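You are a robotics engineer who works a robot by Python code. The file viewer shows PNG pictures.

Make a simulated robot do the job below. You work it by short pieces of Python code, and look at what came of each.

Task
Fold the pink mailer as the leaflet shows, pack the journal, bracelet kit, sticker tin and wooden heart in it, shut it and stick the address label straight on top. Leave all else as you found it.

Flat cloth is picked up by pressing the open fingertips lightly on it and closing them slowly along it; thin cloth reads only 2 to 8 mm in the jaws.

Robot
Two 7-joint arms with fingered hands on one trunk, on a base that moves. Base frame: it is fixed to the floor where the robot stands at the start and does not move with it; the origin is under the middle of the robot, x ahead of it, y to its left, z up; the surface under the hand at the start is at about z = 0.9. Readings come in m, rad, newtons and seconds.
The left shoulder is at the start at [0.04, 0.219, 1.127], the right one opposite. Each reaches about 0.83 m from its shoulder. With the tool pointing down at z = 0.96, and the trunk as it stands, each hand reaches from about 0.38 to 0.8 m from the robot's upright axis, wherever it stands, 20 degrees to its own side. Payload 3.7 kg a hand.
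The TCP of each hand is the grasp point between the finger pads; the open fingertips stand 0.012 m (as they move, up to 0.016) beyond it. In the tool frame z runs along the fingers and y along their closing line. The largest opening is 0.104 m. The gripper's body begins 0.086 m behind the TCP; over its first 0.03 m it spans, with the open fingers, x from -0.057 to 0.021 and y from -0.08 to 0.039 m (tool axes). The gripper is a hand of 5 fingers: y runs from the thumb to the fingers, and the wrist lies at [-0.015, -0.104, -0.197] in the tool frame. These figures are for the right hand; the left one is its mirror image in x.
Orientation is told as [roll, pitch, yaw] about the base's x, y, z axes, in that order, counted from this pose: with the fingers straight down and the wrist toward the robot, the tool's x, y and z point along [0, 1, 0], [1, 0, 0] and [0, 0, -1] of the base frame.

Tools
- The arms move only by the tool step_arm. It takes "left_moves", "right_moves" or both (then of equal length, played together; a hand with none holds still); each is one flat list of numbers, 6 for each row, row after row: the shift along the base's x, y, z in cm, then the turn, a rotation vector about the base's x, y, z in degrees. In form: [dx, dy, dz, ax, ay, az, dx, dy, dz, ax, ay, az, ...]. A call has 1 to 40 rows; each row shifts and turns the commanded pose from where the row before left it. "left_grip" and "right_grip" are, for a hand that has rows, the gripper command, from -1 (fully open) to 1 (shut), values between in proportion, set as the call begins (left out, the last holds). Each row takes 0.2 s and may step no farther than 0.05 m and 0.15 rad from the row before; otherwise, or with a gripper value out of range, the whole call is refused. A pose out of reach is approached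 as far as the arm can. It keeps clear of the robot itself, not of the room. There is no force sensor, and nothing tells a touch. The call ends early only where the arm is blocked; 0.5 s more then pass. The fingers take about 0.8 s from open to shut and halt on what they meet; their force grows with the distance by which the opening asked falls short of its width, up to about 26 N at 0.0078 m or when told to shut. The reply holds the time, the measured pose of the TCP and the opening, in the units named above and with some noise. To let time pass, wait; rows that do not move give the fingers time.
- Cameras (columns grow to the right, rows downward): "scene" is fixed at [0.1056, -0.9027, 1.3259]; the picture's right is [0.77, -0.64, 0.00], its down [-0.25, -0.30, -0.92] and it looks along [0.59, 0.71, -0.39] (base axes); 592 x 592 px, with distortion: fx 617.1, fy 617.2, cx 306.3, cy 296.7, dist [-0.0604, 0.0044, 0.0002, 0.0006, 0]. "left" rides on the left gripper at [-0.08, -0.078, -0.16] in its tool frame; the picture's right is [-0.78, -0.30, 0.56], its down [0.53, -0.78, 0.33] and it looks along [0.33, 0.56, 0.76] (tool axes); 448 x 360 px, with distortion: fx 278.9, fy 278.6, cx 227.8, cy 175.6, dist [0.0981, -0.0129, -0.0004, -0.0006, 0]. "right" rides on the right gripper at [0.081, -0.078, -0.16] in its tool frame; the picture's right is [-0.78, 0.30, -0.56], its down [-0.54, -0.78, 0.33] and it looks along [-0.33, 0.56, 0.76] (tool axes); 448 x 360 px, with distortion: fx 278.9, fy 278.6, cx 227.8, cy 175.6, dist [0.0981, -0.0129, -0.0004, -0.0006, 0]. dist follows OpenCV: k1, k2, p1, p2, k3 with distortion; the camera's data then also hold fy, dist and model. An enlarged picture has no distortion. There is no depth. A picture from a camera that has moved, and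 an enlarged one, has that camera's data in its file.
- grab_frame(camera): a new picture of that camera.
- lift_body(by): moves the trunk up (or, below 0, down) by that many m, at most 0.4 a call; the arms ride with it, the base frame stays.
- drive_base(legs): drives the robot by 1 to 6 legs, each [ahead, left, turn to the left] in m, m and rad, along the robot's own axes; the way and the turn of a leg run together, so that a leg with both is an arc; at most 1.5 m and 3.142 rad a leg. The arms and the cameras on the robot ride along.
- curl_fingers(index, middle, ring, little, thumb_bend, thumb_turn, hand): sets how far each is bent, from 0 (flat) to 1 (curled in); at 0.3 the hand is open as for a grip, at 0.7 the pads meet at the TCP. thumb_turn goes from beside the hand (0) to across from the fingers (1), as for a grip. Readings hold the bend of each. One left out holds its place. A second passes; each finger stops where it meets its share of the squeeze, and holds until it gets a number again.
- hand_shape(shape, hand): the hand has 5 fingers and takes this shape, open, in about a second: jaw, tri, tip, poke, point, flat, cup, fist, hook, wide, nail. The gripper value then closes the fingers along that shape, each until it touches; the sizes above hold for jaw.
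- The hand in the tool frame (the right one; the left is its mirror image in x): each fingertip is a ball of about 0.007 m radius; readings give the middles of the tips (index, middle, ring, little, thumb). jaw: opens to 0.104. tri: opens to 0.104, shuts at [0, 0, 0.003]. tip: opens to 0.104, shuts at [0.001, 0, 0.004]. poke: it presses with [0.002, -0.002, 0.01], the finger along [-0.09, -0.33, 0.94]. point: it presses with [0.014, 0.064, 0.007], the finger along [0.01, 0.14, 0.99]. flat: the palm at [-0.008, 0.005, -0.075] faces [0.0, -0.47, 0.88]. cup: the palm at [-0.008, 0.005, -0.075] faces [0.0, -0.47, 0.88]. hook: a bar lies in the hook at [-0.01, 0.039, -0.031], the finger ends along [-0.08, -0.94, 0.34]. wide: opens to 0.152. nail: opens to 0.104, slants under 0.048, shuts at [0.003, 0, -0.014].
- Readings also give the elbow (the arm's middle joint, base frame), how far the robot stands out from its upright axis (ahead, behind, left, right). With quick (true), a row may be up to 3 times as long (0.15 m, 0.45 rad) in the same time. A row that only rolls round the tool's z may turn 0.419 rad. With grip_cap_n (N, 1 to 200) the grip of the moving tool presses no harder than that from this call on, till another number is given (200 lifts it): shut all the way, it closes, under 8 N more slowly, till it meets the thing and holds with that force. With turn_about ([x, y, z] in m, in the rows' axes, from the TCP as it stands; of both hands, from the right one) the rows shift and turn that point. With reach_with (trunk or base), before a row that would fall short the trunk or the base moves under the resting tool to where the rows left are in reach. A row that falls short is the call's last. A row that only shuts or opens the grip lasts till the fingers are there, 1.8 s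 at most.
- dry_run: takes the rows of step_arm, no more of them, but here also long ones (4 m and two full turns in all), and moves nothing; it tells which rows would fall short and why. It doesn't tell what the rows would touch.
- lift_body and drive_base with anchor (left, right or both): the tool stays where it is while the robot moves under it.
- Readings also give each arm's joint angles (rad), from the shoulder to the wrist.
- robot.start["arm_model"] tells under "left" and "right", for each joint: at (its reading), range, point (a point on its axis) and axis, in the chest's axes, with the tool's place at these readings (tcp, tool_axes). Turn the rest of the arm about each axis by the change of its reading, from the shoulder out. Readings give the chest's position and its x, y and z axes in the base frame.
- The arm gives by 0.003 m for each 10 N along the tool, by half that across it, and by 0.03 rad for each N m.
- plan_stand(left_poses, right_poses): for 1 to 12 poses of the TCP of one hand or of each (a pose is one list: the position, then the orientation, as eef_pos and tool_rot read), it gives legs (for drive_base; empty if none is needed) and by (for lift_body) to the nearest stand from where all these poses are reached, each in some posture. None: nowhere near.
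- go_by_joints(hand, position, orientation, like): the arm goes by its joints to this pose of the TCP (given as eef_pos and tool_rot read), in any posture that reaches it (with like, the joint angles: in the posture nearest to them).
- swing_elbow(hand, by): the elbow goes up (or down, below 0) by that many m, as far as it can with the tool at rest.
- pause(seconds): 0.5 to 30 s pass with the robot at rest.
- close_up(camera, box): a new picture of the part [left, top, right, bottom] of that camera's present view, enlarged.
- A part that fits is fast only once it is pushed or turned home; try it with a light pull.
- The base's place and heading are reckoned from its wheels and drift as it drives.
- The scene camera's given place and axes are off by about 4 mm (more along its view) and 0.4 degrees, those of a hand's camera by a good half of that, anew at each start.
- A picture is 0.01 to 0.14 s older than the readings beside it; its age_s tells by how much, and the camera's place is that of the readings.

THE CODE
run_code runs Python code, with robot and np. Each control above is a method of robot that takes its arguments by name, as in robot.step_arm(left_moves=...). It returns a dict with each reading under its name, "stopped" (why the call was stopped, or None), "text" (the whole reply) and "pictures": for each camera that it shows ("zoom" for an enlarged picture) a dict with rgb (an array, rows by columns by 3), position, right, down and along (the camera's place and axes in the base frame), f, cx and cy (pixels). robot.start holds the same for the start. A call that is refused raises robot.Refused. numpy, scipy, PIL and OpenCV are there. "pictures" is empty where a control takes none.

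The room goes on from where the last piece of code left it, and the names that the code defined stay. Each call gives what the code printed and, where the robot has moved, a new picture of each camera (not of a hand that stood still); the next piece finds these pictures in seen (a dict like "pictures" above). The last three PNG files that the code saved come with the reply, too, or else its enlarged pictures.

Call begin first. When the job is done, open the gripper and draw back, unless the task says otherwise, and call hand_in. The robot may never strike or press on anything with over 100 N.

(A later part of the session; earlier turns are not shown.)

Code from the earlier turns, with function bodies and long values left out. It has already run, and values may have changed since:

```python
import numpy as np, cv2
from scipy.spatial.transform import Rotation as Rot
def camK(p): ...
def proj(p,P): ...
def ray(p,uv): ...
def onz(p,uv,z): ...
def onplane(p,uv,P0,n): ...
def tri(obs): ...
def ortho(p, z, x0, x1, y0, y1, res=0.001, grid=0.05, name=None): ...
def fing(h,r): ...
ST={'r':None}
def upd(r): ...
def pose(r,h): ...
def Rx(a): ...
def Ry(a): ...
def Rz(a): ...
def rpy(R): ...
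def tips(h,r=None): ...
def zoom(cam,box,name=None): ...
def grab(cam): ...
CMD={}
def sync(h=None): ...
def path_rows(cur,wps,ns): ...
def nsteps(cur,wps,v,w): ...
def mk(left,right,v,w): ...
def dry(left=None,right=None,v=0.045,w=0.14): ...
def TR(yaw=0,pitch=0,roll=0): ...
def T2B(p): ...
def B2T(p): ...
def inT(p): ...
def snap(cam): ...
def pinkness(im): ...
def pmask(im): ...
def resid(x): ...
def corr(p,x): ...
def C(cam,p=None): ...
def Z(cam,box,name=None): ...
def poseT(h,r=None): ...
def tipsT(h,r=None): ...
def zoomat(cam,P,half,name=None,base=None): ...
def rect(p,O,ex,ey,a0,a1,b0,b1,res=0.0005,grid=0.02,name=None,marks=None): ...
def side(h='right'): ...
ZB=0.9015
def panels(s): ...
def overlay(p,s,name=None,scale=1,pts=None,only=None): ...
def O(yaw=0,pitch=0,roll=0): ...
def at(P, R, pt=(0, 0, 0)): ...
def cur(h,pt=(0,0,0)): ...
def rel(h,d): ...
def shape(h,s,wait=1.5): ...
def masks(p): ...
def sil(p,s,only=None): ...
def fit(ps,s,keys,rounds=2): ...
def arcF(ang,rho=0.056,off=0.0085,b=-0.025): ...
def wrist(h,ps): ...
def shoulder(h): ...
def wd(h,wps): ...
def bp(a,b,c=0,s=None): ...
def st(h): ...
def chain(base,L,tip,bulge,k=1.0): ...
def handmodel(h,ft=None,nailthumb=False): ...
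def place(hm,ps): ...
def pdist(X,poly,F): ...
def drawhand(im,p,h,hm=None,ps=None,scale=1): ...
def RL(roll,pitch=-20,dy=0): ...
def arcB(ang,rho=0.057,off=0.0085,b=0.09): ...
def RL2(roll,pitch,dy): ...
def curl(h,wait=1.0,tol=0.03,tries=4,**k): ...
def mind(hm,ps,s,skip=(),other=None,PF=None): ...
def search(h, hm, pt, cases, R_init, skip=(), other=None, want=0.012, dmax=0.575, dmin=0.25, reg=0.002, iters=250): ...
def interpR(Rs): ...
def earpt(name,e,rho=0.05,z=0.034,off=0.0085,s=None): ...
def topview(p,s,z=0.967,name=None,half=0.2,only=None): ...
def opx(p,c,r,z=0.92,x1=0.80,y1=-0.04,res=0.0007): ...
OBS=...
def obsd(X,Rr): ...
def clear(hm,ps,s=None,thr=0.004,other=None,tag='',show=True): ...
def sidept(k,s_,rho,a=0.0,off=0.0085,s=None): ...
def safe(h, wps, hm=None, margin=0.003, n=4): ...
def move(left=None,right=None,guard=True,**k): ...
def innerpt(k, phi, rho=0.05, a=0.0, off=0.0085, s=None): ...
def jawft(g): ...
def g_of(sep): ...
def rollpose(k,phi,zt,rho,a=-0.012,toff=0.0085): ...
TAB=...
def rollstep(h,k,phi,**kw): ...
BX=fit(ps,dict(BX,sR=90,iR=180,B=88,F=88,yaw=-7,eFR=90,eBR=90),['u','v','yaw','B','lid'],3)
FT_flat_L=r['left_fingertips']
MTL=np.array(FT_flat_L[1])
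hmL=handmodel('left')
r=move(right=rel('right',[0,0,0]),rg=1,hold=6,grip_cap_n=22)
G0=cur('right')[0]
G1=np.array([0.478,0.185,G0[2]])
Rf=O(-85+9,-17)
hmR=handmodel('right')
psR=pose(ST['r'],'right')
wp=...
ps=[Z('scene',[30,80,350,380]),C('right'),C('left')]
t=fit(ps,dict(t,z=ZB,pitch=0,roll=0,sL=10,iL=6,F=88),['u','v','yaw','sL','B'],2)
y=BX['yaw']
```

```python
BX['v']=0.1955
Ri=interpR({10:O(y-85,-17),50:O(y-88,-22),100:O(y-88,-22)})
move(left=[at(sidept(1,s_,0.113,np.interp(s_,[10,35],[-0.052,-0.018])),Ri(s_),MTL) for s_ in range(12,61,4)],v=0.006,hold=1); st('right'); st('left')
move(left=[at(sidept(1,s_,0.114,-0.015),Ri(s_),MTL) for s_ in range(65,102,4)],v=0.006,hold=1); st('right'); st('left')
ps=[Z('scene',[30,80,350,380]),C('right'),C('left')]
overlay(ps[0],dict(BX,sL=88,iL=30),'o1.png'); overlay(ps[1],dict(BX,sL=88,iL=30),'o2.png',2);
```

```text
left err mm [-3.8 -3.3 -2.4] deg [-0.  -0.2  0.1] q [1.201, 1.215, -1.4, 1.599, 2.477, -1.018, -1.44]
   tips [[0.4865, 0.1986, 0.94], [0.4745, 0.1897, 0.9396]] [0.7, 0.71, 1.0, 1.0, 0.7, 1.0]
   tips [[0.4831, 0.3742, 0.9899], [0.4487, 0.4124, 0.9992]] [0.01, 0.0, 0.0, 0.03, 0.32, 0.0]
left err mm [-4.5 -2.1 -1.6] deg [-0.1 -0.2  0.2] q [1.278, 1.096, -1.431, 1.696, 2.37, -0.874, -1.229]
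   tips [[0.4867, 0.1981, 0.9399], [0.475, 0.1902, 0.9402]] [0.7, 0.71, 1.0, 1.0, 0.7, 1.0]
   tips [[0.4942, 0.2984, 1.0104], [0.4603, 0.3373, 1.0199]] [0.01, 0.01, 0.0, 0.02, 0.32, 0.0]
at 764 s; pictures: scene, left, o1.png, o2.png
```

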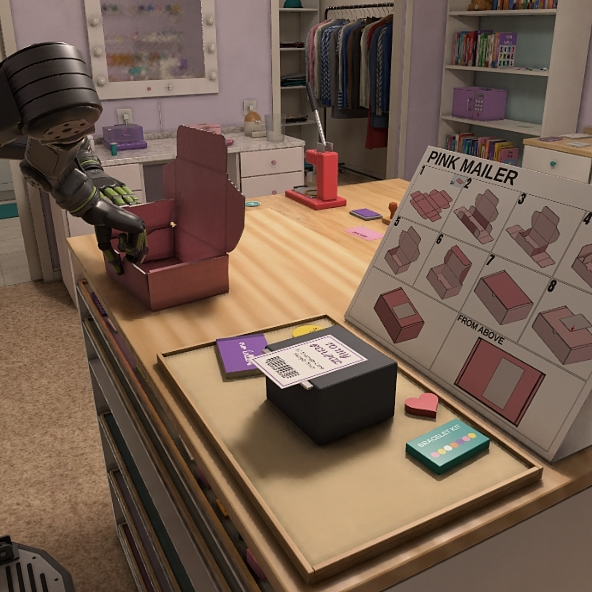

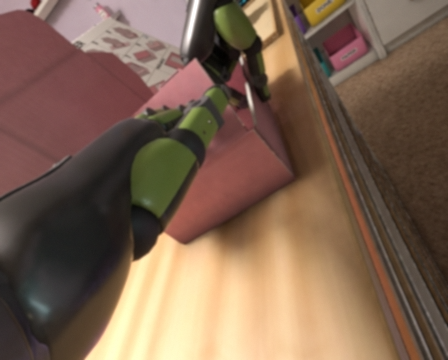

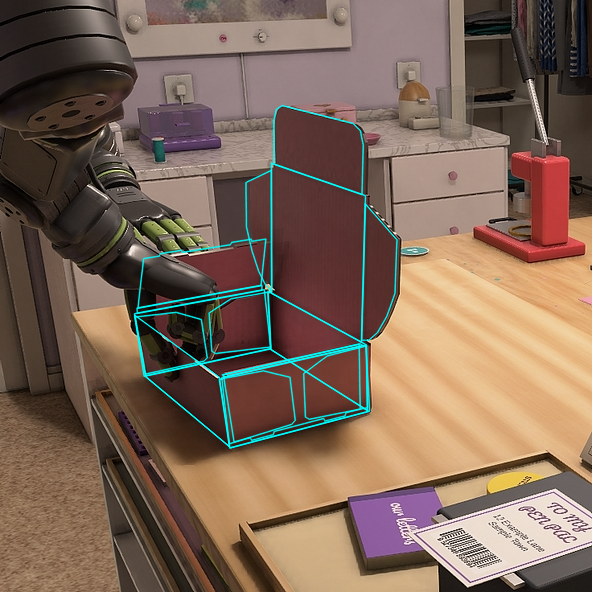

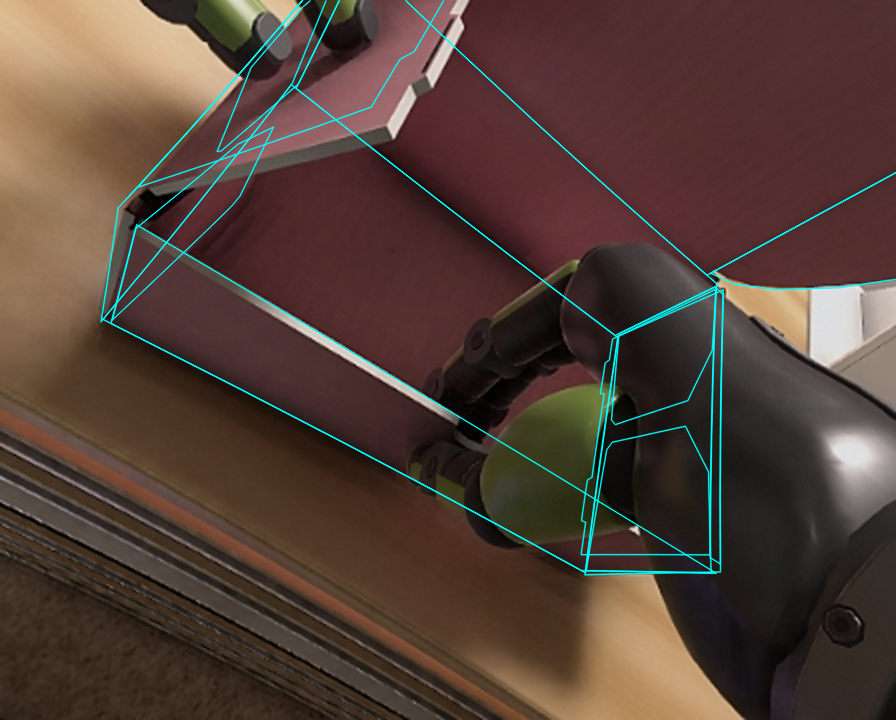

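```python
Ri=interpR({30:O(y-88,-22),90:O(y-88,-12)})
wp=[at(innerpt(1,p_,0.048,-0.010),Ri(p_),MTL) for p_ in range(35,86,5)]
psR=pose(ST['r'],'right')
for p_,w in list(zip(range(35,86,5),wp))[::5]: clear(hmL,w,dict(BX,sL=90,iL=p_),0.005,other=(hmR,psR),tag=str(p_))
move(left=wp,v=0.005,hold=1); st('right'); st('left')
overlay(C('right'),dict(BX,sL=90,iL=85),'o1.png',2);
move(left=[at(innerpt(1,60,0.05,-0.012),Ri(60),MTL),at(innerpt(1,20,0.055,-0.012),Ri(30),MTL),at(sidept(1,70,0.125,-0.012),Ri(30),MTL),at(sidept(1,55,0.14,-0.012),O(y-88,-10),MTL)],v=0.01)
move(left=at(bp(-0.03,0.27,0.15),O(y-80,5)),v=0.02)
r=shape('left','jaw',2.5)
w85,g85,_=rollpose(1,85,0.048,0.05)
r=move(left=rel('left',[0,0,0]),lg=g85,hold=4,grip_cap_n=200); hmL=handmodel('left'); MF=np.array(r['left_fingertips'][1]); print(r['left_fingertips'])
for phi,zt,rho in TAB:
    w,g,pit=rollpose(1,phi,zt,rho); ft=jawft(min(g,0.8))*[-1,1,1]; clear(handmodel('left',ft),w,dict(BX,sL=90,iL=phi),0.004,other=(hmR,psR),tag='%d g=%.2f pitch=%d'%(phi,g,pit)); wd('left',w)
ps=[Z('scene',[30,80,350,380]),C('right'),C('left')]
t=fit(ps,dict(BX,sL=64,iL=33),['u','v','yaw','sL','iL'],2)
overlay(ps[0],t,'o2.png'); topview(ps[1],t,name='o3.png');
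```

```text
35 middleT/iL:0
60 middleT/iL:0 indexT/iL:4
85 indexT/iL:0 middleT/iL:0 ringT/iL:3
left err mm [-3.2 -3.3 -1.9] deg [-0.3 -0.2  0. ] q [1.442, 0.979, -1.588, 1.71, 2.182, -0.84, -0.991]
   tips [[0.4852, 0.1972, 0.939], [0.4743, 0.1901, 0.9404]] [0.7, 0.71, 1.0, 1.0, 0.7, 1.0]
   tips [[0.5054, 0.259, 0.9895], [0.4713, 0.2977, 1.001]] [0.0, 0.0, 0.0, 0.02, 0.32, 0.0]
left err mm [-3.4 -1.6 -1.8] deg [ 0.  -0.3  0.3] q [1.414, 1.23, -1.449, 1.616, 2.265, -1.162, -1.204]
left err mm [-1.6 -2.5 -2. ] deg [-0.1 -0.3 -0. ] q [1.665, 1.114, -1.454, 1.744, 1.977, -1.306, -0.651]
left jaw [0.33, 0.3, 0.3, 0.3, 0.3, 0.97] [[-0.0056, 0.0544, 0.0042], [0.0106, 0.0586, 0.0049], [0.0281, 0.0599, -0.0002], [0.0434, 0.0574, -0.0183], [-0.001, -0.0598, 0.002]]
left err mm [-1.5 -2.2 -2.1] deg [-0.2 -0.4 -0.1] q [1.665, 1.114, -1.454, 1.744, 1.979, -1.306, -0.653]
[[-0.006, 0.037, 0.0036], [0.0109, 0.0363, 0.0035], [0.0278, 0.0371, -0.0002], [0.0415, 0.0387, -0.0123], [0.0002, -0.0376, 0.0029]]
85 g=-0.14 pitch=-32 middleT/iL:-1 indexT/iL:0 thumbT/sL:1 ringT/iL:3
  wrist [0.519 0.481 1.08 ] d 0.460
100 g=-0.03 pitch=-20 middleT/iL:-1 indexT/iL:-1 thumbT/sL:1 ringT/iL:3
  wrist [0.522 0.452 1.113] d 0.455
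115 g=0.07 pitch=-11 indexT/iL:-1 middleT/iL:-1 thumbT/sL:1 ringT/iL:3
  wrist [0.525 0.426 1.131] d 0.455
130 g=0.20 pitch=-5 indexT/iL:-2 middleT/iL:-1 thumbT/sL:1 ringT/iL:3
  wrist [0.527 0.41  1.135] d 0.457
145 g=0.37 pitch=-2 indexT/iL:-1 thumbT/sL:0 middleT/iL:0 ringT/iL:2
  wrist [0.528 0.404 1.133] d 0.458
160 g=0.56 pitch=-1 middleT/iL:-1 indexT/iL:-1 ringT/iL:1 thumbT/sL:1
  wrist [0.527 0.408 1.128] d 0.458
172 g=0.73 pitch=0 indexT/iL:0 middleT/iL:0 thumbT/sL:0 ringT/iL:1 indexT/eFL:2 middleT/eFL:3
  wrist [0.528 0.403 1.13 ] d 0.459
180 g=0.85 pitch=6 indexT/eFL:-2 middleT/eFL:-1 thumbT/sL:1 indexT/iL:1 middleT/iL:1 ringT/iL:2
  wrist [0.53  0.387 1.137] d 0.461
{'u': 0.5519, 'v': 0.1973, 'yaw': 7.1, 'sL': 65.7, 'iL': 41.4}
at 778 s; pictures: scene, left, o1.png, o2.png, o3.png
```

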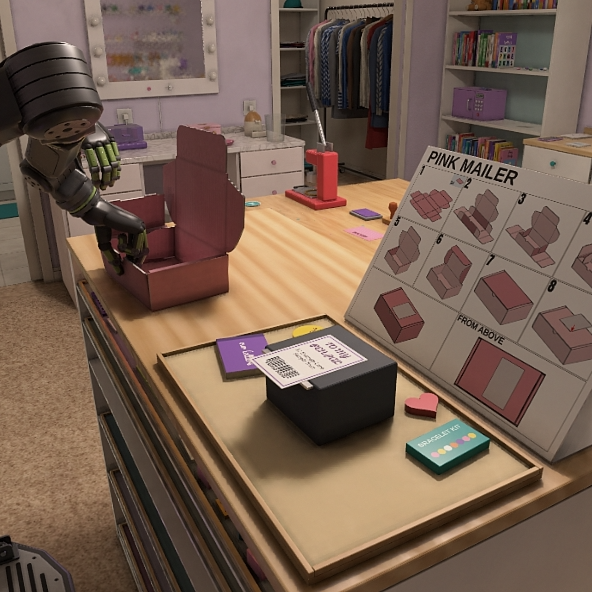

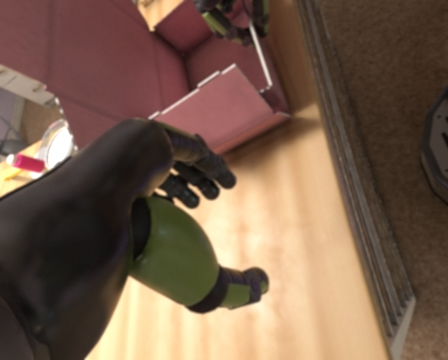

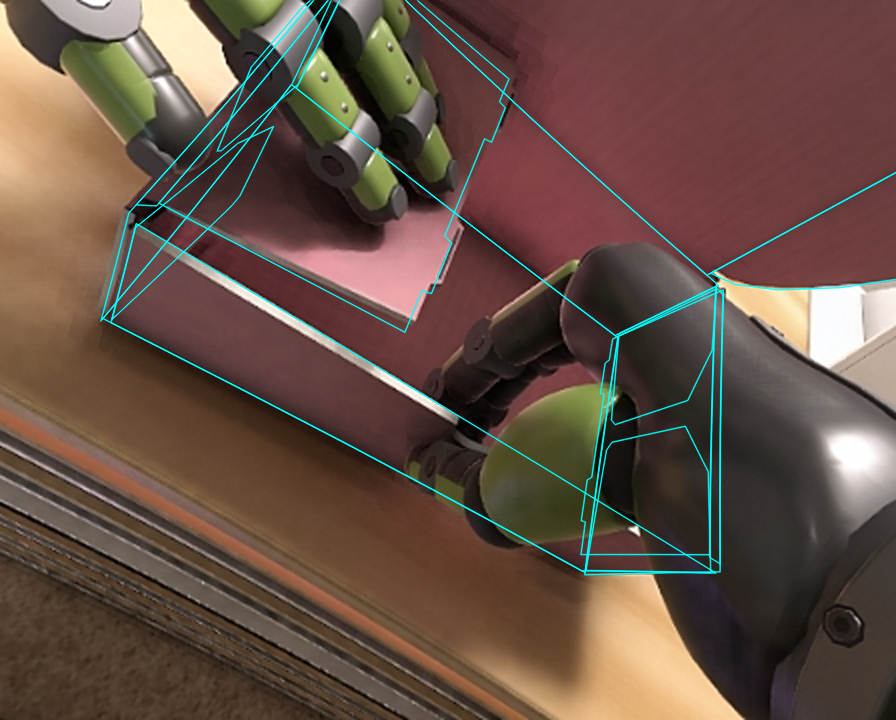

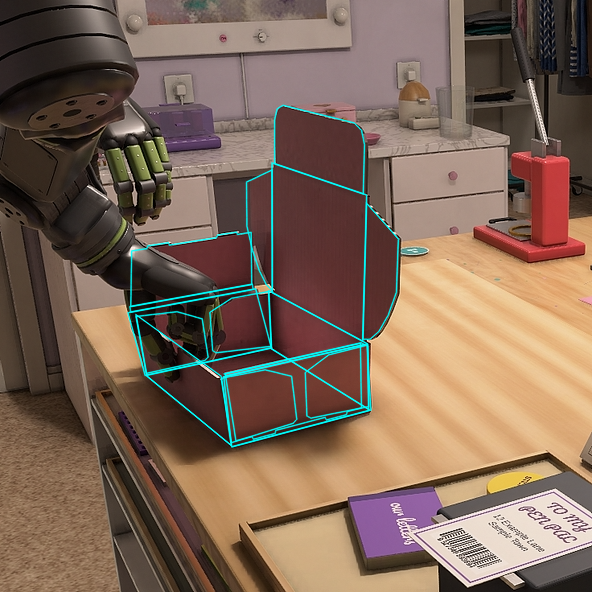

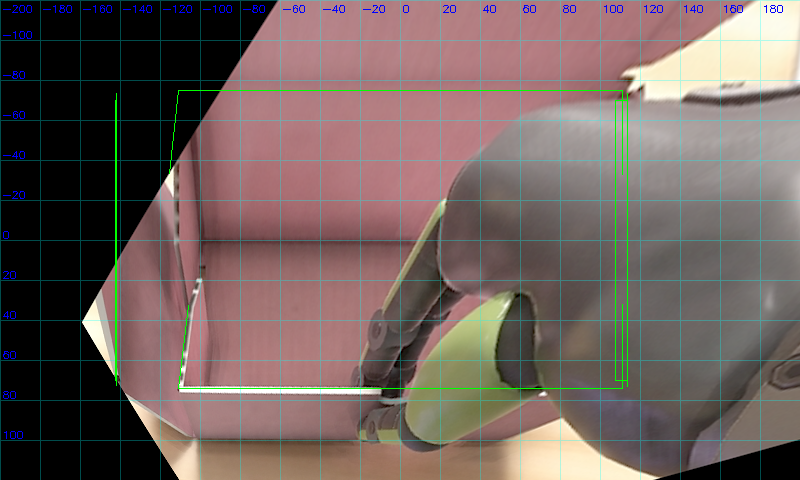

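```python
helpers17 = r'''
def rebias(h,n=5):
    Ps=[];Rs=[]
    for i in range(n):
        r=upd(robot.pause(seconds=0.5)); p,R=pose(r,h); Ps.append(p); Rs.append(R)
    p=np.mean(Ps,0); print(h,'bias mm',np.round(B2T(p-CMD[h][0])*1000,1)); CMD[h]=(p,Rot.from_matrix(np.array(Rs)).mean().as_matrix())
'''
open('helpers17.py','w').write(helpers17); exec(helpers17)
rebias('left')
BX.update(u=0.551,v=0.196,yaw=7.0); y=7.0
w85,g85,_=rollpose(1,85,0.048,0.05)
Rr=O(y-90,-30)
wp=[at(innerpt(1,-50,0.06,-0.001)+[0,0,0.01],Rr,MF)]+[at(innerpt(1,p_,0.05,-0.001),Rr,MF) for p_ in range(-40,81,10)]
clear(hmL,wp[0],dict(BX,sL=65,iL=41),0.01,other=(hmR,psR))
move(left=wp[0],v=0.015); move(left=wp[1:]+[w85],v=0.006,hold=1)
for phi in (92,100,107,115,122,130,137,145): r=rollstep('left',1,phi)
st('left'); print(r['left_fingertips'])
ps=[Z('scene',[30,80,350,380]),C('right'),C('left')]
overlay(ps[0],dict(BX,sL=90,iL=145),'o1.png'); overlay(ps[1],dict(BX,sL=90,iL=145),'o2.png',2);
```

```text
left bias mm [-1.6 -1.9 -2.2]
 
left err mm [-0.5 -0.4  0.5] deg [ 0.2 -0.   0.1] q [1.223, 1.073, -1.264, 1.557, 2.505, -1.042, -1.323]
left err mm [-1.   0.7 -0. ] deg [ 0.3 -0.   0.1] q [1.169, 0.864, -1.304, 1.585, 2.419, -0.803, -1.269]
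   tips [[0.5219, 0.2741, 0.9404], [0.5237, 0.3131, 0.9403]] [0.62, 0.61, 0.6, 0.6, 0.58, 1.0]
[[-0.0065, 0.0184, 0.0032], [0.011, 0.0207, 0.0015], [0.0281, 0.0214, -0.0007], [0.0429, 0.0216, -0.0113], [0.0003, -0.02, 0.0021]]
at 796 s; pictures: scene, left, o1.png, o2.png
```

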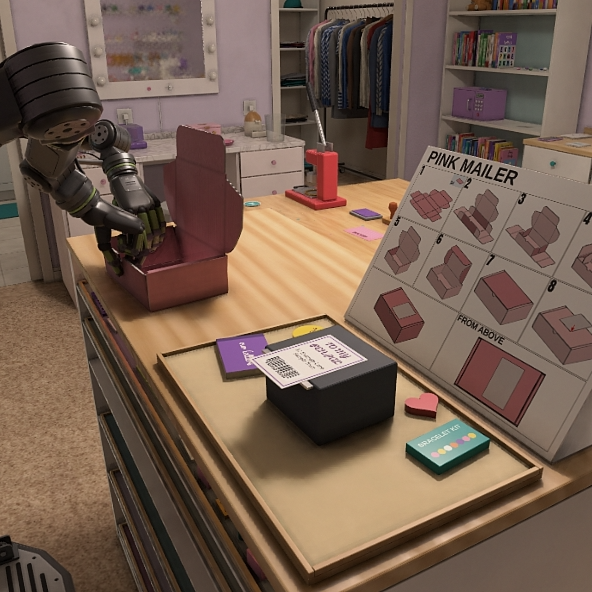

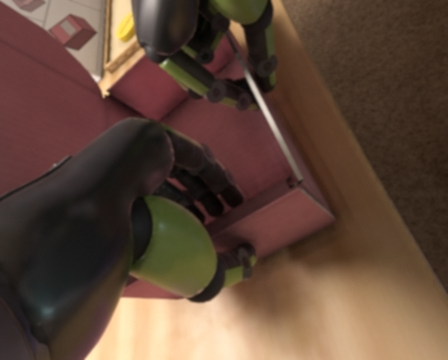

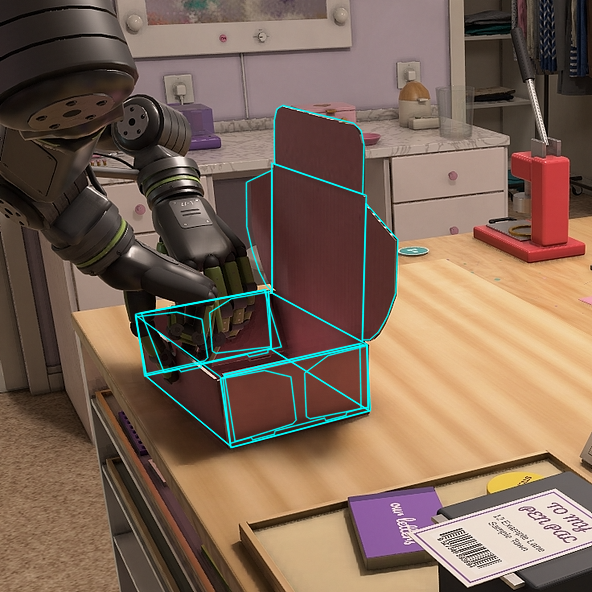

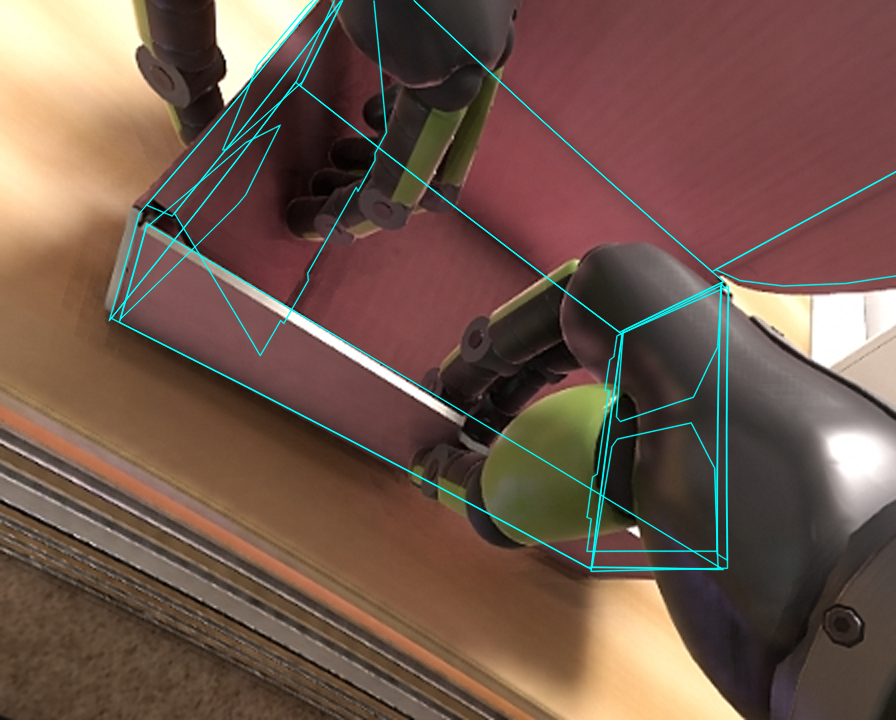

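```python
for phi in (152,158):
    r=rollstep('left',1,phi); print(phi,r['left_grip_width'],np.round(tipsT('left')[[1,4]],4).tolist())
r=move(left=at(bp(-0.014,0.107,0.0205),O(y-90,0)),lg=0.5,v=0.003,hold=1); print(r['left_grip_width'],np.round(tipsT('left')[[1,4]],4).tolist())
for g,b in ((0.6,0.108),(0.7,0.109),(0.8,0.110),(1,0.1105)):
    r=move(left=at(bp(-0.014,b,0.0205),O(y-90,0)),lg=g,hold=3 if g<1 else 8); print(g,r['left_grip_width'],r['left_fingertips'])
zoomat('right',bp(0,0.105,0.02),0.07,'o1.png');
```

```text
152 0.0318 [[0.5404, 0.2757, 0.9382], [0.5236, 0.3138, 0.9382]]
158 0.0274 [[0.5392, 0.2779, 0.9365], [0.5239, 0.3129, 0.9355]]
left err mm [-0.3 -5.6  4.7] deg [-0.4 -0.3 -0.3] q [1.539, 0.709, -1.705, 1.595, 1.972, -0.885, -0.749]
0.0246 [[0.5376, 0.276, 0.9216], [0.5208, 0.3141, 0.9218]]
left err mm [-1.2 -3.9  2.4] deg [-0.1 -0.2 -0.3] q [1.539, 0.71, -1.709, 1.597, 1.967, -0.888, -0.747]
0.6 0.0241 [[-0.0061, 0.0193, 0.0039], [0.0105, 0.0194, 0.0034], [0.0268, 0.0181, 0.0003], [0.0413, 0.0172, -0.0122], [-0.0003, -0.0158, 0.0026]]
left err mm [-0.8 -2.3  2.7] deg [-0.  -0.2 -0.3] q [1.539, 0.714, -1.707, 1.597, 1.969, -0.892, -0.752]
0.7 0.0199 [[-0.0058, 0.017, 0.0028], [0.0111, 0.0178, 0.0034], [0.0265, 0.0173, 0.0], [0.0432, 0.0161, -0.0123], [-0.0002, -0.0135, 0.003]]
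left err mm [-1.3  0.3  0.9] deg [ 0.2 -0.1 -0. ] q [1.539, 0.721, -1.71, 1.6, 1.965, -0.894, -0.749]
0.8 0.0139 [[-0.0063, 0.0107, 0.0027], [0.01, 0.0133, 0.0023], [0.0269, 0.0128, -0.001], [0.0426, 0.0132, -0.0124], [0.0006, -0.0087, 0.0005]]
left err mm [-1.  -0.2  0.6] deg [ 0.3 -0.  -0.2] q [1.539, 0.719, -1.71, 1.599, 1.965, -0.895, -0.75]
1 0.0114 [[-0.007, 0.0096, 0.0032], [0.01, 0.0106, 0.002], [0.0269, 0.0122, -0.0014], [0.0433, 0.0127, -0.0115], [0.0004, -0.008, 0.0005]]
at 805 s; pictures: scene, left, o1.png
```

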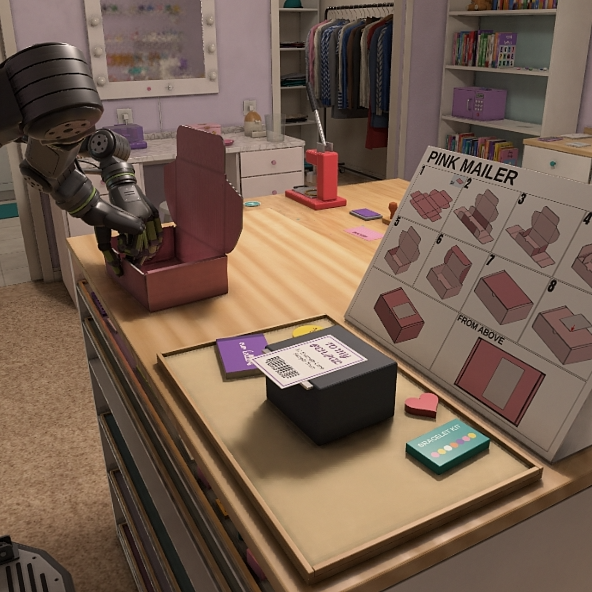

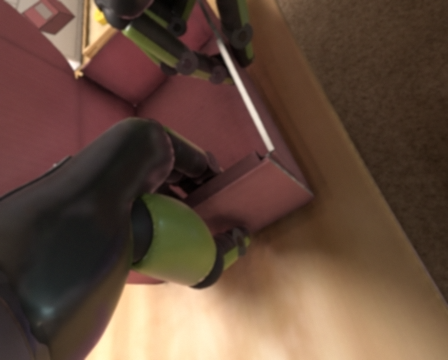

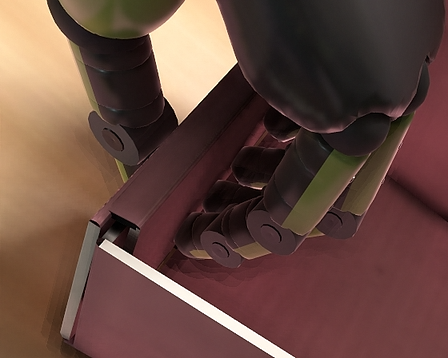

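```python
r=move(left=rel('left',[0,0,0]),lg=0.6,hold=3)
r=move(left=rel('left',[0,0,0]),lg=0.2,hold=3)
move(left=rel('left',[0,0,0.09]),v=0.012)
move(left=at(bp(-0.07,0.22,0.15),O(y-35,5)),v=0.025)
move(right=rel('right',[0,0,0.007]),v=0.003)
r=move(right=rel('right',[0,0,0]),rg=0.1,hold=5,grip_cap_n=200)
move(right=rel('right',[0,0,0.075]),v=0.015); rebias('right')
move(right=at(bp(-0.025,-0.085,0.12),O(y+25,15)),v=0.02); robot.pause(seconds=0.5)
ps=[Z('scene',[30,80,350,380]),C('right'),C('left')]
BX=fit(ps,dict(BX,sL=90,iL=180,eFL=90,eBL=90),['u','v','yaw','B','lid'],3)
overlay(ps[0],BX,'o1.png'); z=zoomat('right',bp(0,0.105,0.02),0.075,'o2.png'); topview(ps[1],BX,z=0.971,name='o3.png');
```

```text
left err mm [-1.  -1.   0.3] deg [ 0.2  0.1 -0.2] q [1.536, 0.717, -1.712, 1.6, 1.963, -0.89, -0.749]
left err mm [-1.  -1.   0.3] deg [ 0.2  0.1 -0.2] q [1.536, 0.717, -1.712, 1.6, 1.963, -0.89, -0.749]
left err mm [-3.1 -1.4 -0.5] deg [ 0.3  0.1 -0.2] q [1.681, 0.731, -1.649, 1.621, 2.035, -1.033, -0.677]
left err mm [-2.8 -1.5  0.6] deg [-0.2  0.2  0.1] q [1.97, 1.124, -1.768, 2.18, 1.496, -1.138, 0.62]
right err mm [ 0.7  2.6 -0. ] deg [-0.2  0.2 -0. ] q [1.899, 0.323, -2.059, 2.044, 0.99, -1.176, 1.834]
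right err mm [1.  2.4 0.1] deg [-0.2  0.2 -0.1] q [1.899, 0.321, -2.059, 2.042, 0.99, -1.176, 1.834]
right err mm [1.1 3.5 1.4] deg [-0.2  0.2 -0.1] q [2.066, 0.37, -1.948, 2.044, 1.23, -1.213, 1.684]
right bias mm [1.7 3.4 1.7]
right err mm [ 1.9 -1.  -1.4] deg [ 0.  -0.2  0.2] q [1.946, 0.572, -1.899, 1.672, 1.677, -1.087, 0.527]
{'u': 0.5507, 'v': 0.193, 'yaw': 4.1, 'B': 88.8, 'lid': -4.0}
at 822 s; pictures: scene, right, left, o1.png, o2.png, o3.png
```

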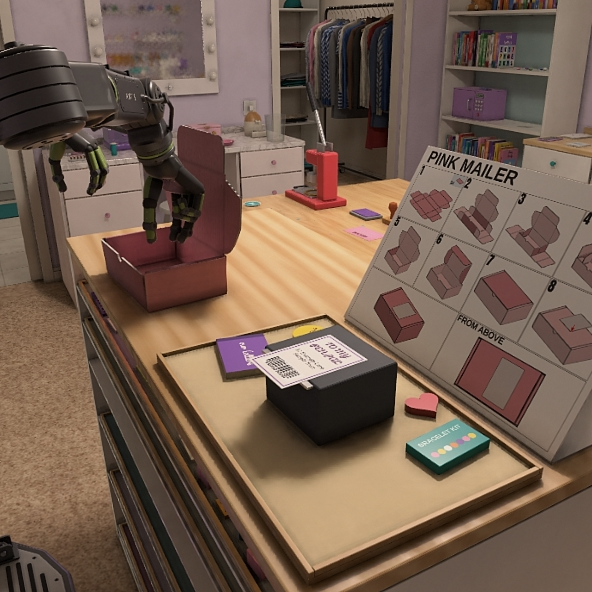

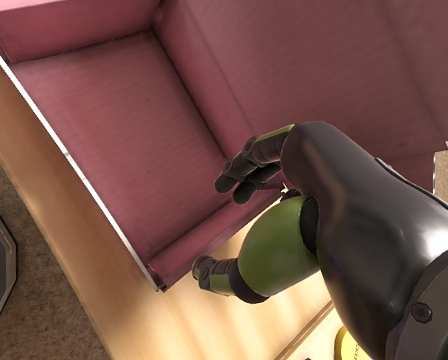

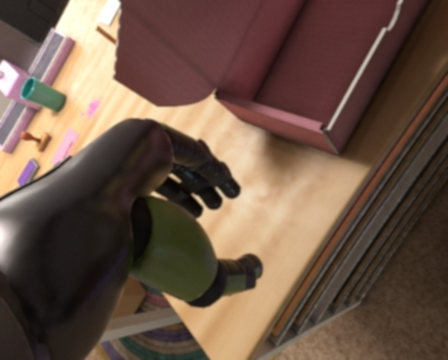

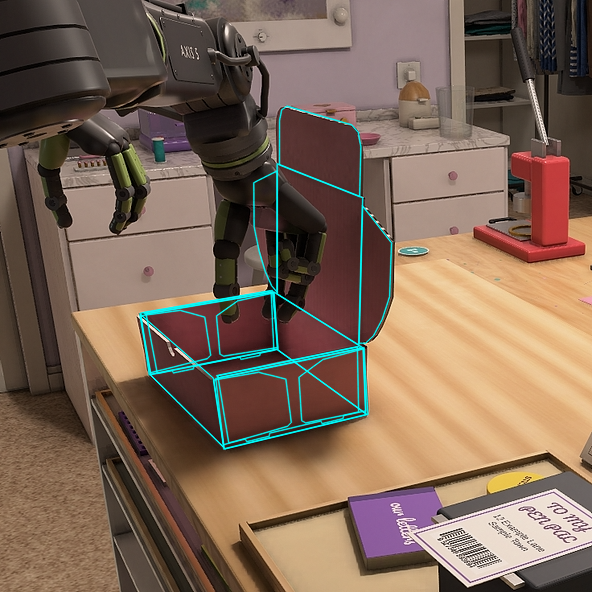

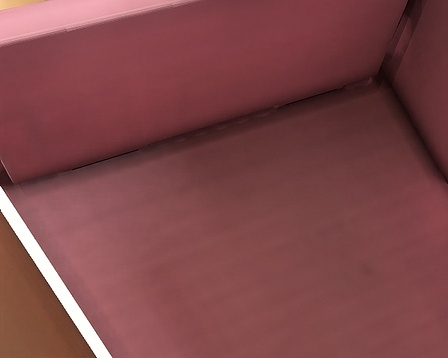

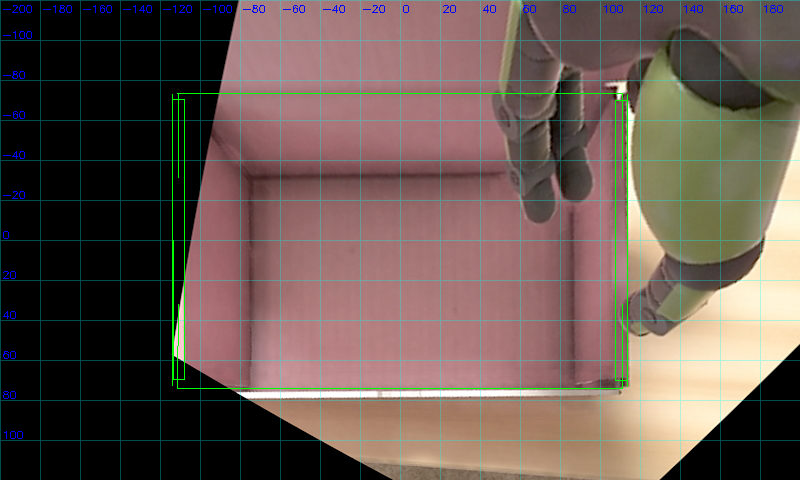

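```python
BX['F']=87
move(right=[at(bp(-0.06,-0.15,0.16),O(15,5)),at([0.53,-0.19,1.03],O(-14,5))],v=0.03,rg=-1); robot.pause(seconds=0.5)
a=C('right'); ortho(a,0.92,0.48,0.73,-0.26,-0.05,res=0.0004,grid=0.02,name='o1.png')
move(right=at([0.50,-0.24,1.06],O(35,5)),v=0.03); robot.pause(seconds=0.5)
b=C('right'); ortho(b,0.92,0.48,0.73,-0.26,-0.05,res=0.0004,grid=0.02,name='o2.png')
move(right=at([0.48,-0.05,1.08],O(0,0)),v=0.03)
zs=Z('scene',[195,310,345,400],'o3.png')
```

```text
right err mm [-0.4 -2.2 -3.6] deg [-0.3 -0.   0.2] q [2.166, 1.251, -2.105, 1.819, 1.337, -1.169, 0.843]
right err mm [ 0.9 -0.  -3.8] deg [ 0.4 -0.  -0.1] q [2.115, 1.368, -1.953, 1.517, 1.934, -1.229, -0.501]
right err mm [ 0.4  0.  -1.9] deg [-0.1 -0.1  0.1] q [2.264, 1.143, -2.007, 2.171, 1.354, -1.236, 1.059]
at 830 s; pictures: scene, right, o1.png, o2.png, o3.png
```

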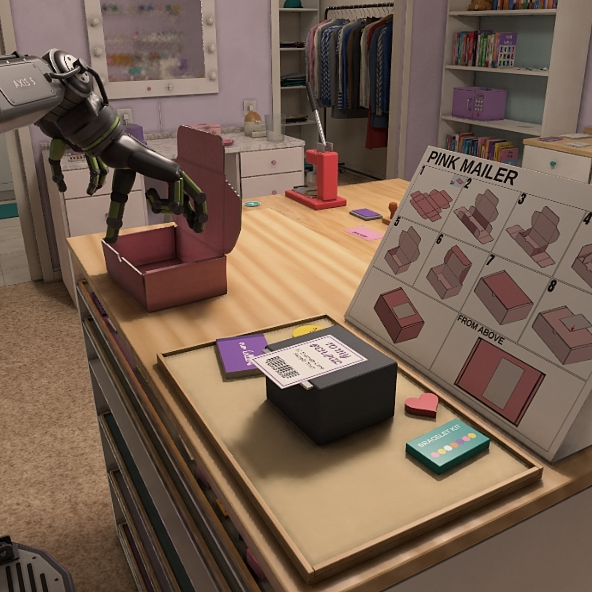

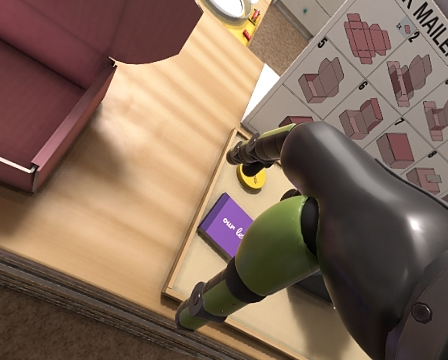

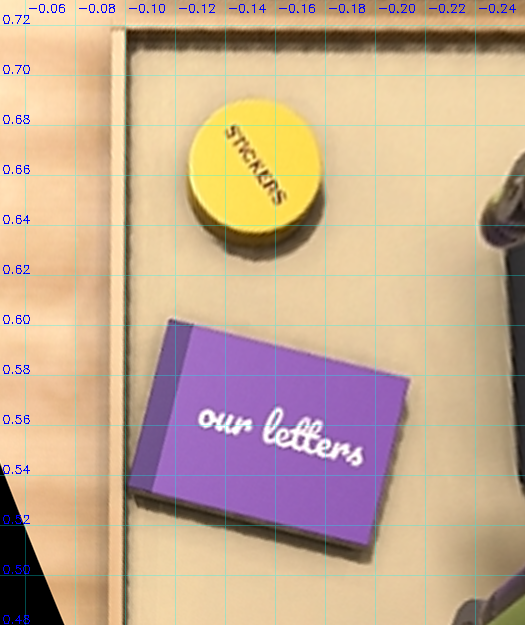

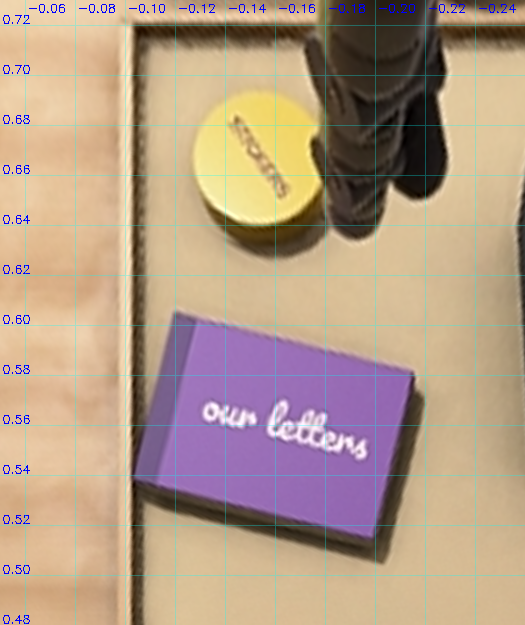

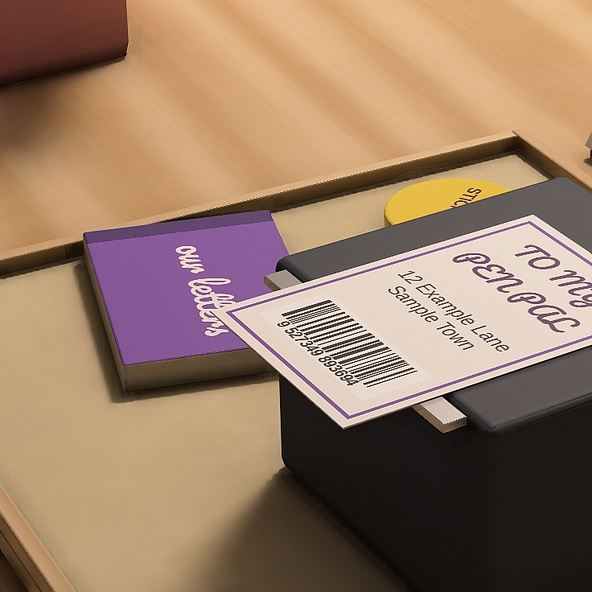

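```python
X,e=tri([(zs,(124,364)),opx(a,369,544,x1=0.73,y1=-0.05,res=0.0004),opx(b,375,537,x1=0.73,y1=-0.05,res=0.0004)]); print('corner top',np.round(X,4),np.round(e,4))
print('bottom',np.round(onplane(zs,(126,392),X,[0,1,0]),4),'top',np.round(onplane(zs,(124,364),X,[0,1,0]),4))
X,e=tri([(zs,(270,211)),opx(a,169,319,x1=0.73,y1=-0.05,res=0.0004),opx(b,175,312,x1=0.73,y1=-0.05,res=0.0004)]); print('corner top',np.round(X,4),np.round(e,4))
print('rim',np.round(onplane(zs,(514,131),[0,-0.077,0],[0,1,0]),4),np.round(onplane(zs,(516,152),[0,-0.083,0],[0,1,0]),4))
J=np.array([0.5585,-0.1385]); Jy=-14
rebias('right')
r=move(right=rel('right',[0,0,0]),rg=-0.75,hold=3); hmR=handmodel('right'); print(r['right_grip_width'],r['right_fingertips'])
w=at([J[0],J[1],0.918],O(Jy,0)); clear(hmR,w,BX,0.01); wd('right',w)
for a_,b_,pi in [(0.004,0.03,0)]:
    w=at(bp(a_,b_,0.016),O(BX['yaw'],pi)); clear(hmR,w,BX,0.012); wd('right',w)
    w=at(bp(a_,b_,0.10),O(BX['yaw'],pi)); clear(hmR,w,BX,0.012)
```

```text
corner top [ 0.5143 -0.1992  0.9182] [0.0002 0.0019 0.0017]
bottom [ 0.5146 -0.1992  0.9074] top [ 0.5145 -0.1992  0.9182]
corner top [ 0.606  -0.1186  0.9167] [0.0008 0.0021 0.0013]
rim [ 0.739  -0.077   0.9032] [ 0.7365 -0.083   0.8965]
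right bias mm [ 0.8  0.2 -1.9]
right err mm [-0. -0. -0.] deg [-0.  0.  0.] q [2.264, 1.141, -2.007, 2.169, 1.354, -1.237, 1.059]
0.09 [[0.0092, 0.0533, 0.0037], [-0.0086, 0.0535, 0.0048], [-0.0246, -0.0067, -0.0554], [-0.0358, -0.0085, -0.0619], [0.0003, -0.0531, 0.0034]]
 thumbT/TRAY:-7 middleT/table:6 indexT/table:8 thumbT/table:8
  wrist [ 0.454 -0.128  1.115] d 0.402
 middle2/B:-2 middleT/B:-2 middle1/B:0 middleT/base:1 indexT/base:2 thumbT/base:3 middleT/table:4 middle1/lid:5 middle2/lid:5
  wrist [0.45  0.201 1.113] d 0.438
 middle2/lid:2 middleT/lid:2 middle1/lid:7 indexT/lid:10 index2/lid:12
at 834 s; pictures: scene, right
```

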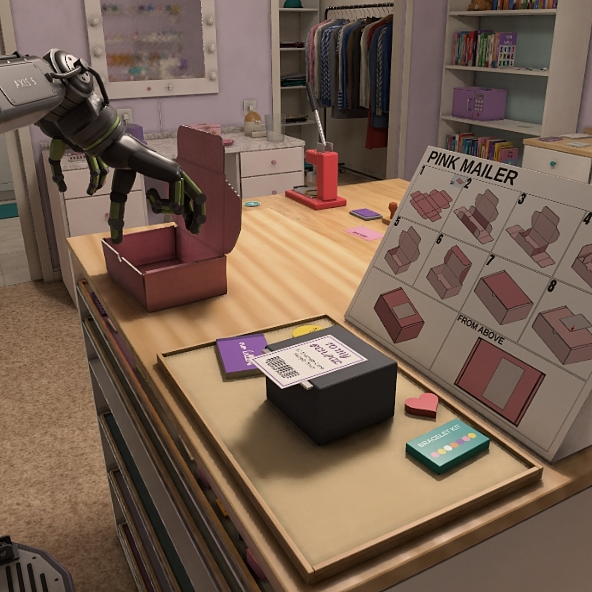

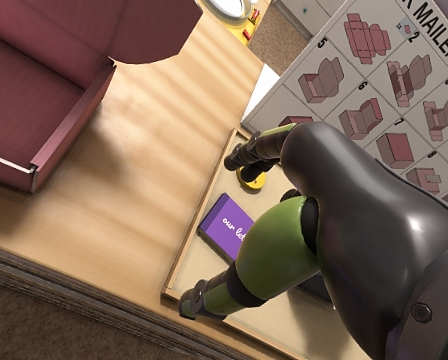

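```python
OBS['tray']=([0.45,-0.535,0.9],[0.725,-0.093,0.921]); OBS['leaflet']=([0.74,-0.54,0.9],[0.9,-0.105,1.2])
J=np.array([0.560,-0.159])
move(right=at([J[0],J[1],0.96],O(Jy,0)),v=0.02)
z=zoomat('right',[J[0],J[1],0.918],0.07,'o1.png')
move(right=at([J[0],J[1],0.925],O(Jy,0)),v=0.008,guard=False)
for zz in (0.921,0.919,0.9175):
    move(right=at([J[0],J[1],zz],O(Jy,0)),hold=1,guard=False)
r=move(right=rel('right',[0,0,0.0007]),rg=1,hold=7,grip_cap_n=14,guard=False); print(r['right_grip_width'],r['right_fingertips'])
r=move(right=rel('right',[0,0,0.04]),v=0.008,guard=False,hold=1); print(r['right_grip_width'])
zoomat('scene',[J[0],J[1],0.95],0.09,'o2.png');
```

```text
right err mm [-0.4  0.1  1. ] deg [0.1 0.1 0.3] q [1.972, 1.159, -2.136, 1.838, 1.087, -0.976, 1.11]
right err mm [-0.9 -1.   0.7] deg [0.  0.  0.3] q [1.885, 1.154, -2.135, 1.827, 1.007, -0.922, 1.164]
right err mm [-1.  -1.3  0.9] deg [0.  0.  0.3] q [1.874, 1.154, -2.135, 1.827, 0.997, -0.916, 1.175]
right err mm [-2.2 -0.2  1.1] deg [ 0.1 -0.   0.2] q [1.869, 1.152, -2.135, 1.827, 0.991, -0.913, 1.18]
right err mm [-2.1 -0.1  2.3] deg [ 0.  -0.1  0.2] q [1.868, 1.152, -2.135, 1.827, 0.984, -0.911, 1.183]
right err mm [-1.8 -0.1  1.7] deg [ 0.  -0.1  0.2] q [1.868, 1.152, -2.135, 1.827, 0.986, -0.909, 1.182]
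0.0639 [[0.0085, 0.0407, 0.0037], [-0.0085, 0.0407, 0.0037], [-0.0252, -0.0045, -0.0649], [-0.0372, -0.0062, -0.0715], [0.0002, -0.0389, 0.0033]]
right err mm [-2.3 -1.7  1.4] deg [0.2 0.  0.2] q [1.937, 1.173, -2.086, 1.843, 1.08, -0.993, 1.098]
0.0639
at 843 s; pictures: scene, right, o1.png, o2.png
```

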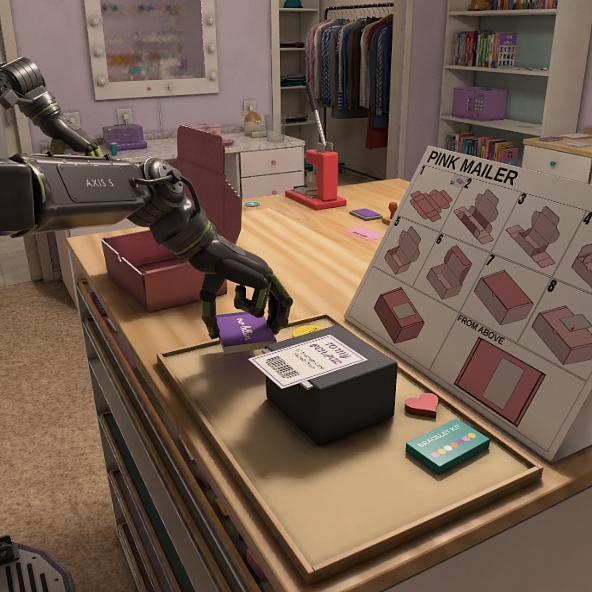

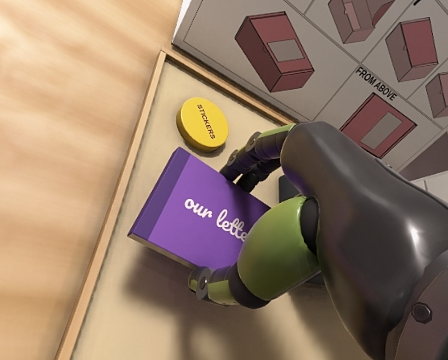

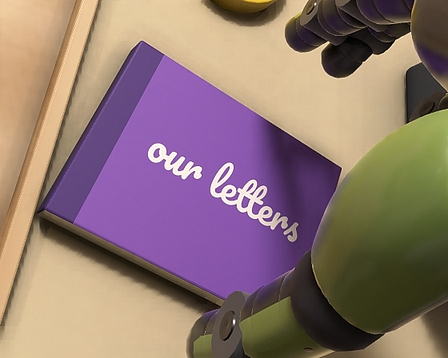

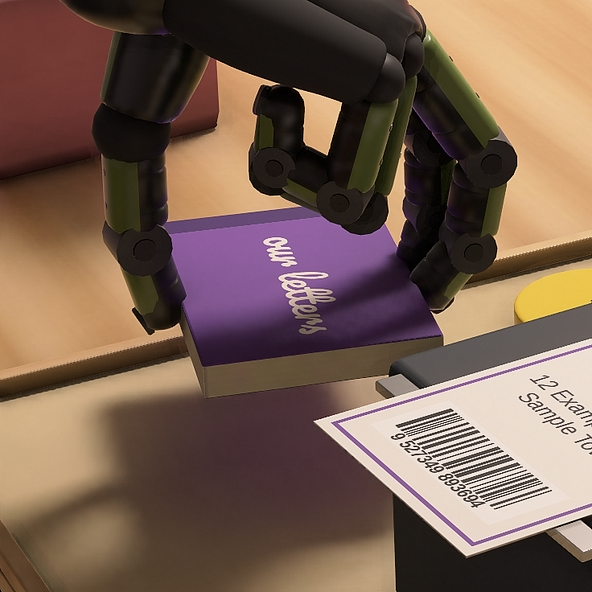

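```python
y=BX['yaw']; hmR=handmodel('right')
wp=[at([0.545,-0.15,1.02],O(Jy,0)),at(bp(-0.025,-0.15,0.12),O(y,0)),at(bp(-0.012,0.03,0.115),O(y,0)),at(bp(0.0,0.031,0.075),O(y,0)),at(bp(0.001,0.031,0.025),O(y,0))]
for w in wp: clear(hmR,w,BX,0.01,other=(handmodel('left'),pose(ST['r'],'left')))
move(right=wp[:3],v=0.02); r=move(right=wp[3:],v=0.01); print(r['right_grip_width'])
r=move(right=at(bp(0.001,0.031,0.0165),O(y,0)),v=0.003,hold=1)
r=move(right=rel('right',[0,0,0]),rg=-0.58,hold=5); print(r['right_grip_width'])
move(right=[at(bp(-0.002,0.031,0.08),O(y,0)),at(bp(-0.03,-0.03,0.14),O(y+10,5))],v=0.012); robot.pause(seconds=0.5)
ps=[Z('scene',[30,80,350,380]),C('right'),C('left')]
BX=fit(ps,BX,['u','v','yaw'],2); topview(ps[1],BX,z=0.915,name='o1.png');
```

```text
middle1/B:6 middle2/B:6 middle1/lid:7 middle2/lid:7 middleT/B:10
right err mm [-0.5 -0.7  0.9] deg [ 0.   0.3 -0.2] q [1.927, 0.271, -1.862, 1.768, 1.213, -1.237, 1.541]
right err mm [ 0.8 -0.9 -0.8] deg [ 0.1  0.4 -0.3] q [1.759, 0.229, -1.962, 1.705, 1.021, -1.147, 1.627]
0.0639
right err mm [-0.  -1.6  1.6] deg [ 0.1  0.4 -0.3] q [1.752, 0.222, -1.984, 1.702, 1.007, -1.129, 1.642]
right err mm [-0.  -1.4  1.8] deg [ 0.1  0.4 -0.3] q [1.752, 0.222, -1.983, 1.702, 1.007, -1.129, 1.642]
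0.082
right err mm [ 0.7 -1.6 -0.5] deg [-0.1  0.2 -0.3] q [1.977, 0.496, -1.838, 1.852, 1.377, -1.164, 1.189]
{'u': 0.5509, 'v': 0.1928, 'yaw': 3.9}
at 859 s; pictures: scene, right, o1.png
```

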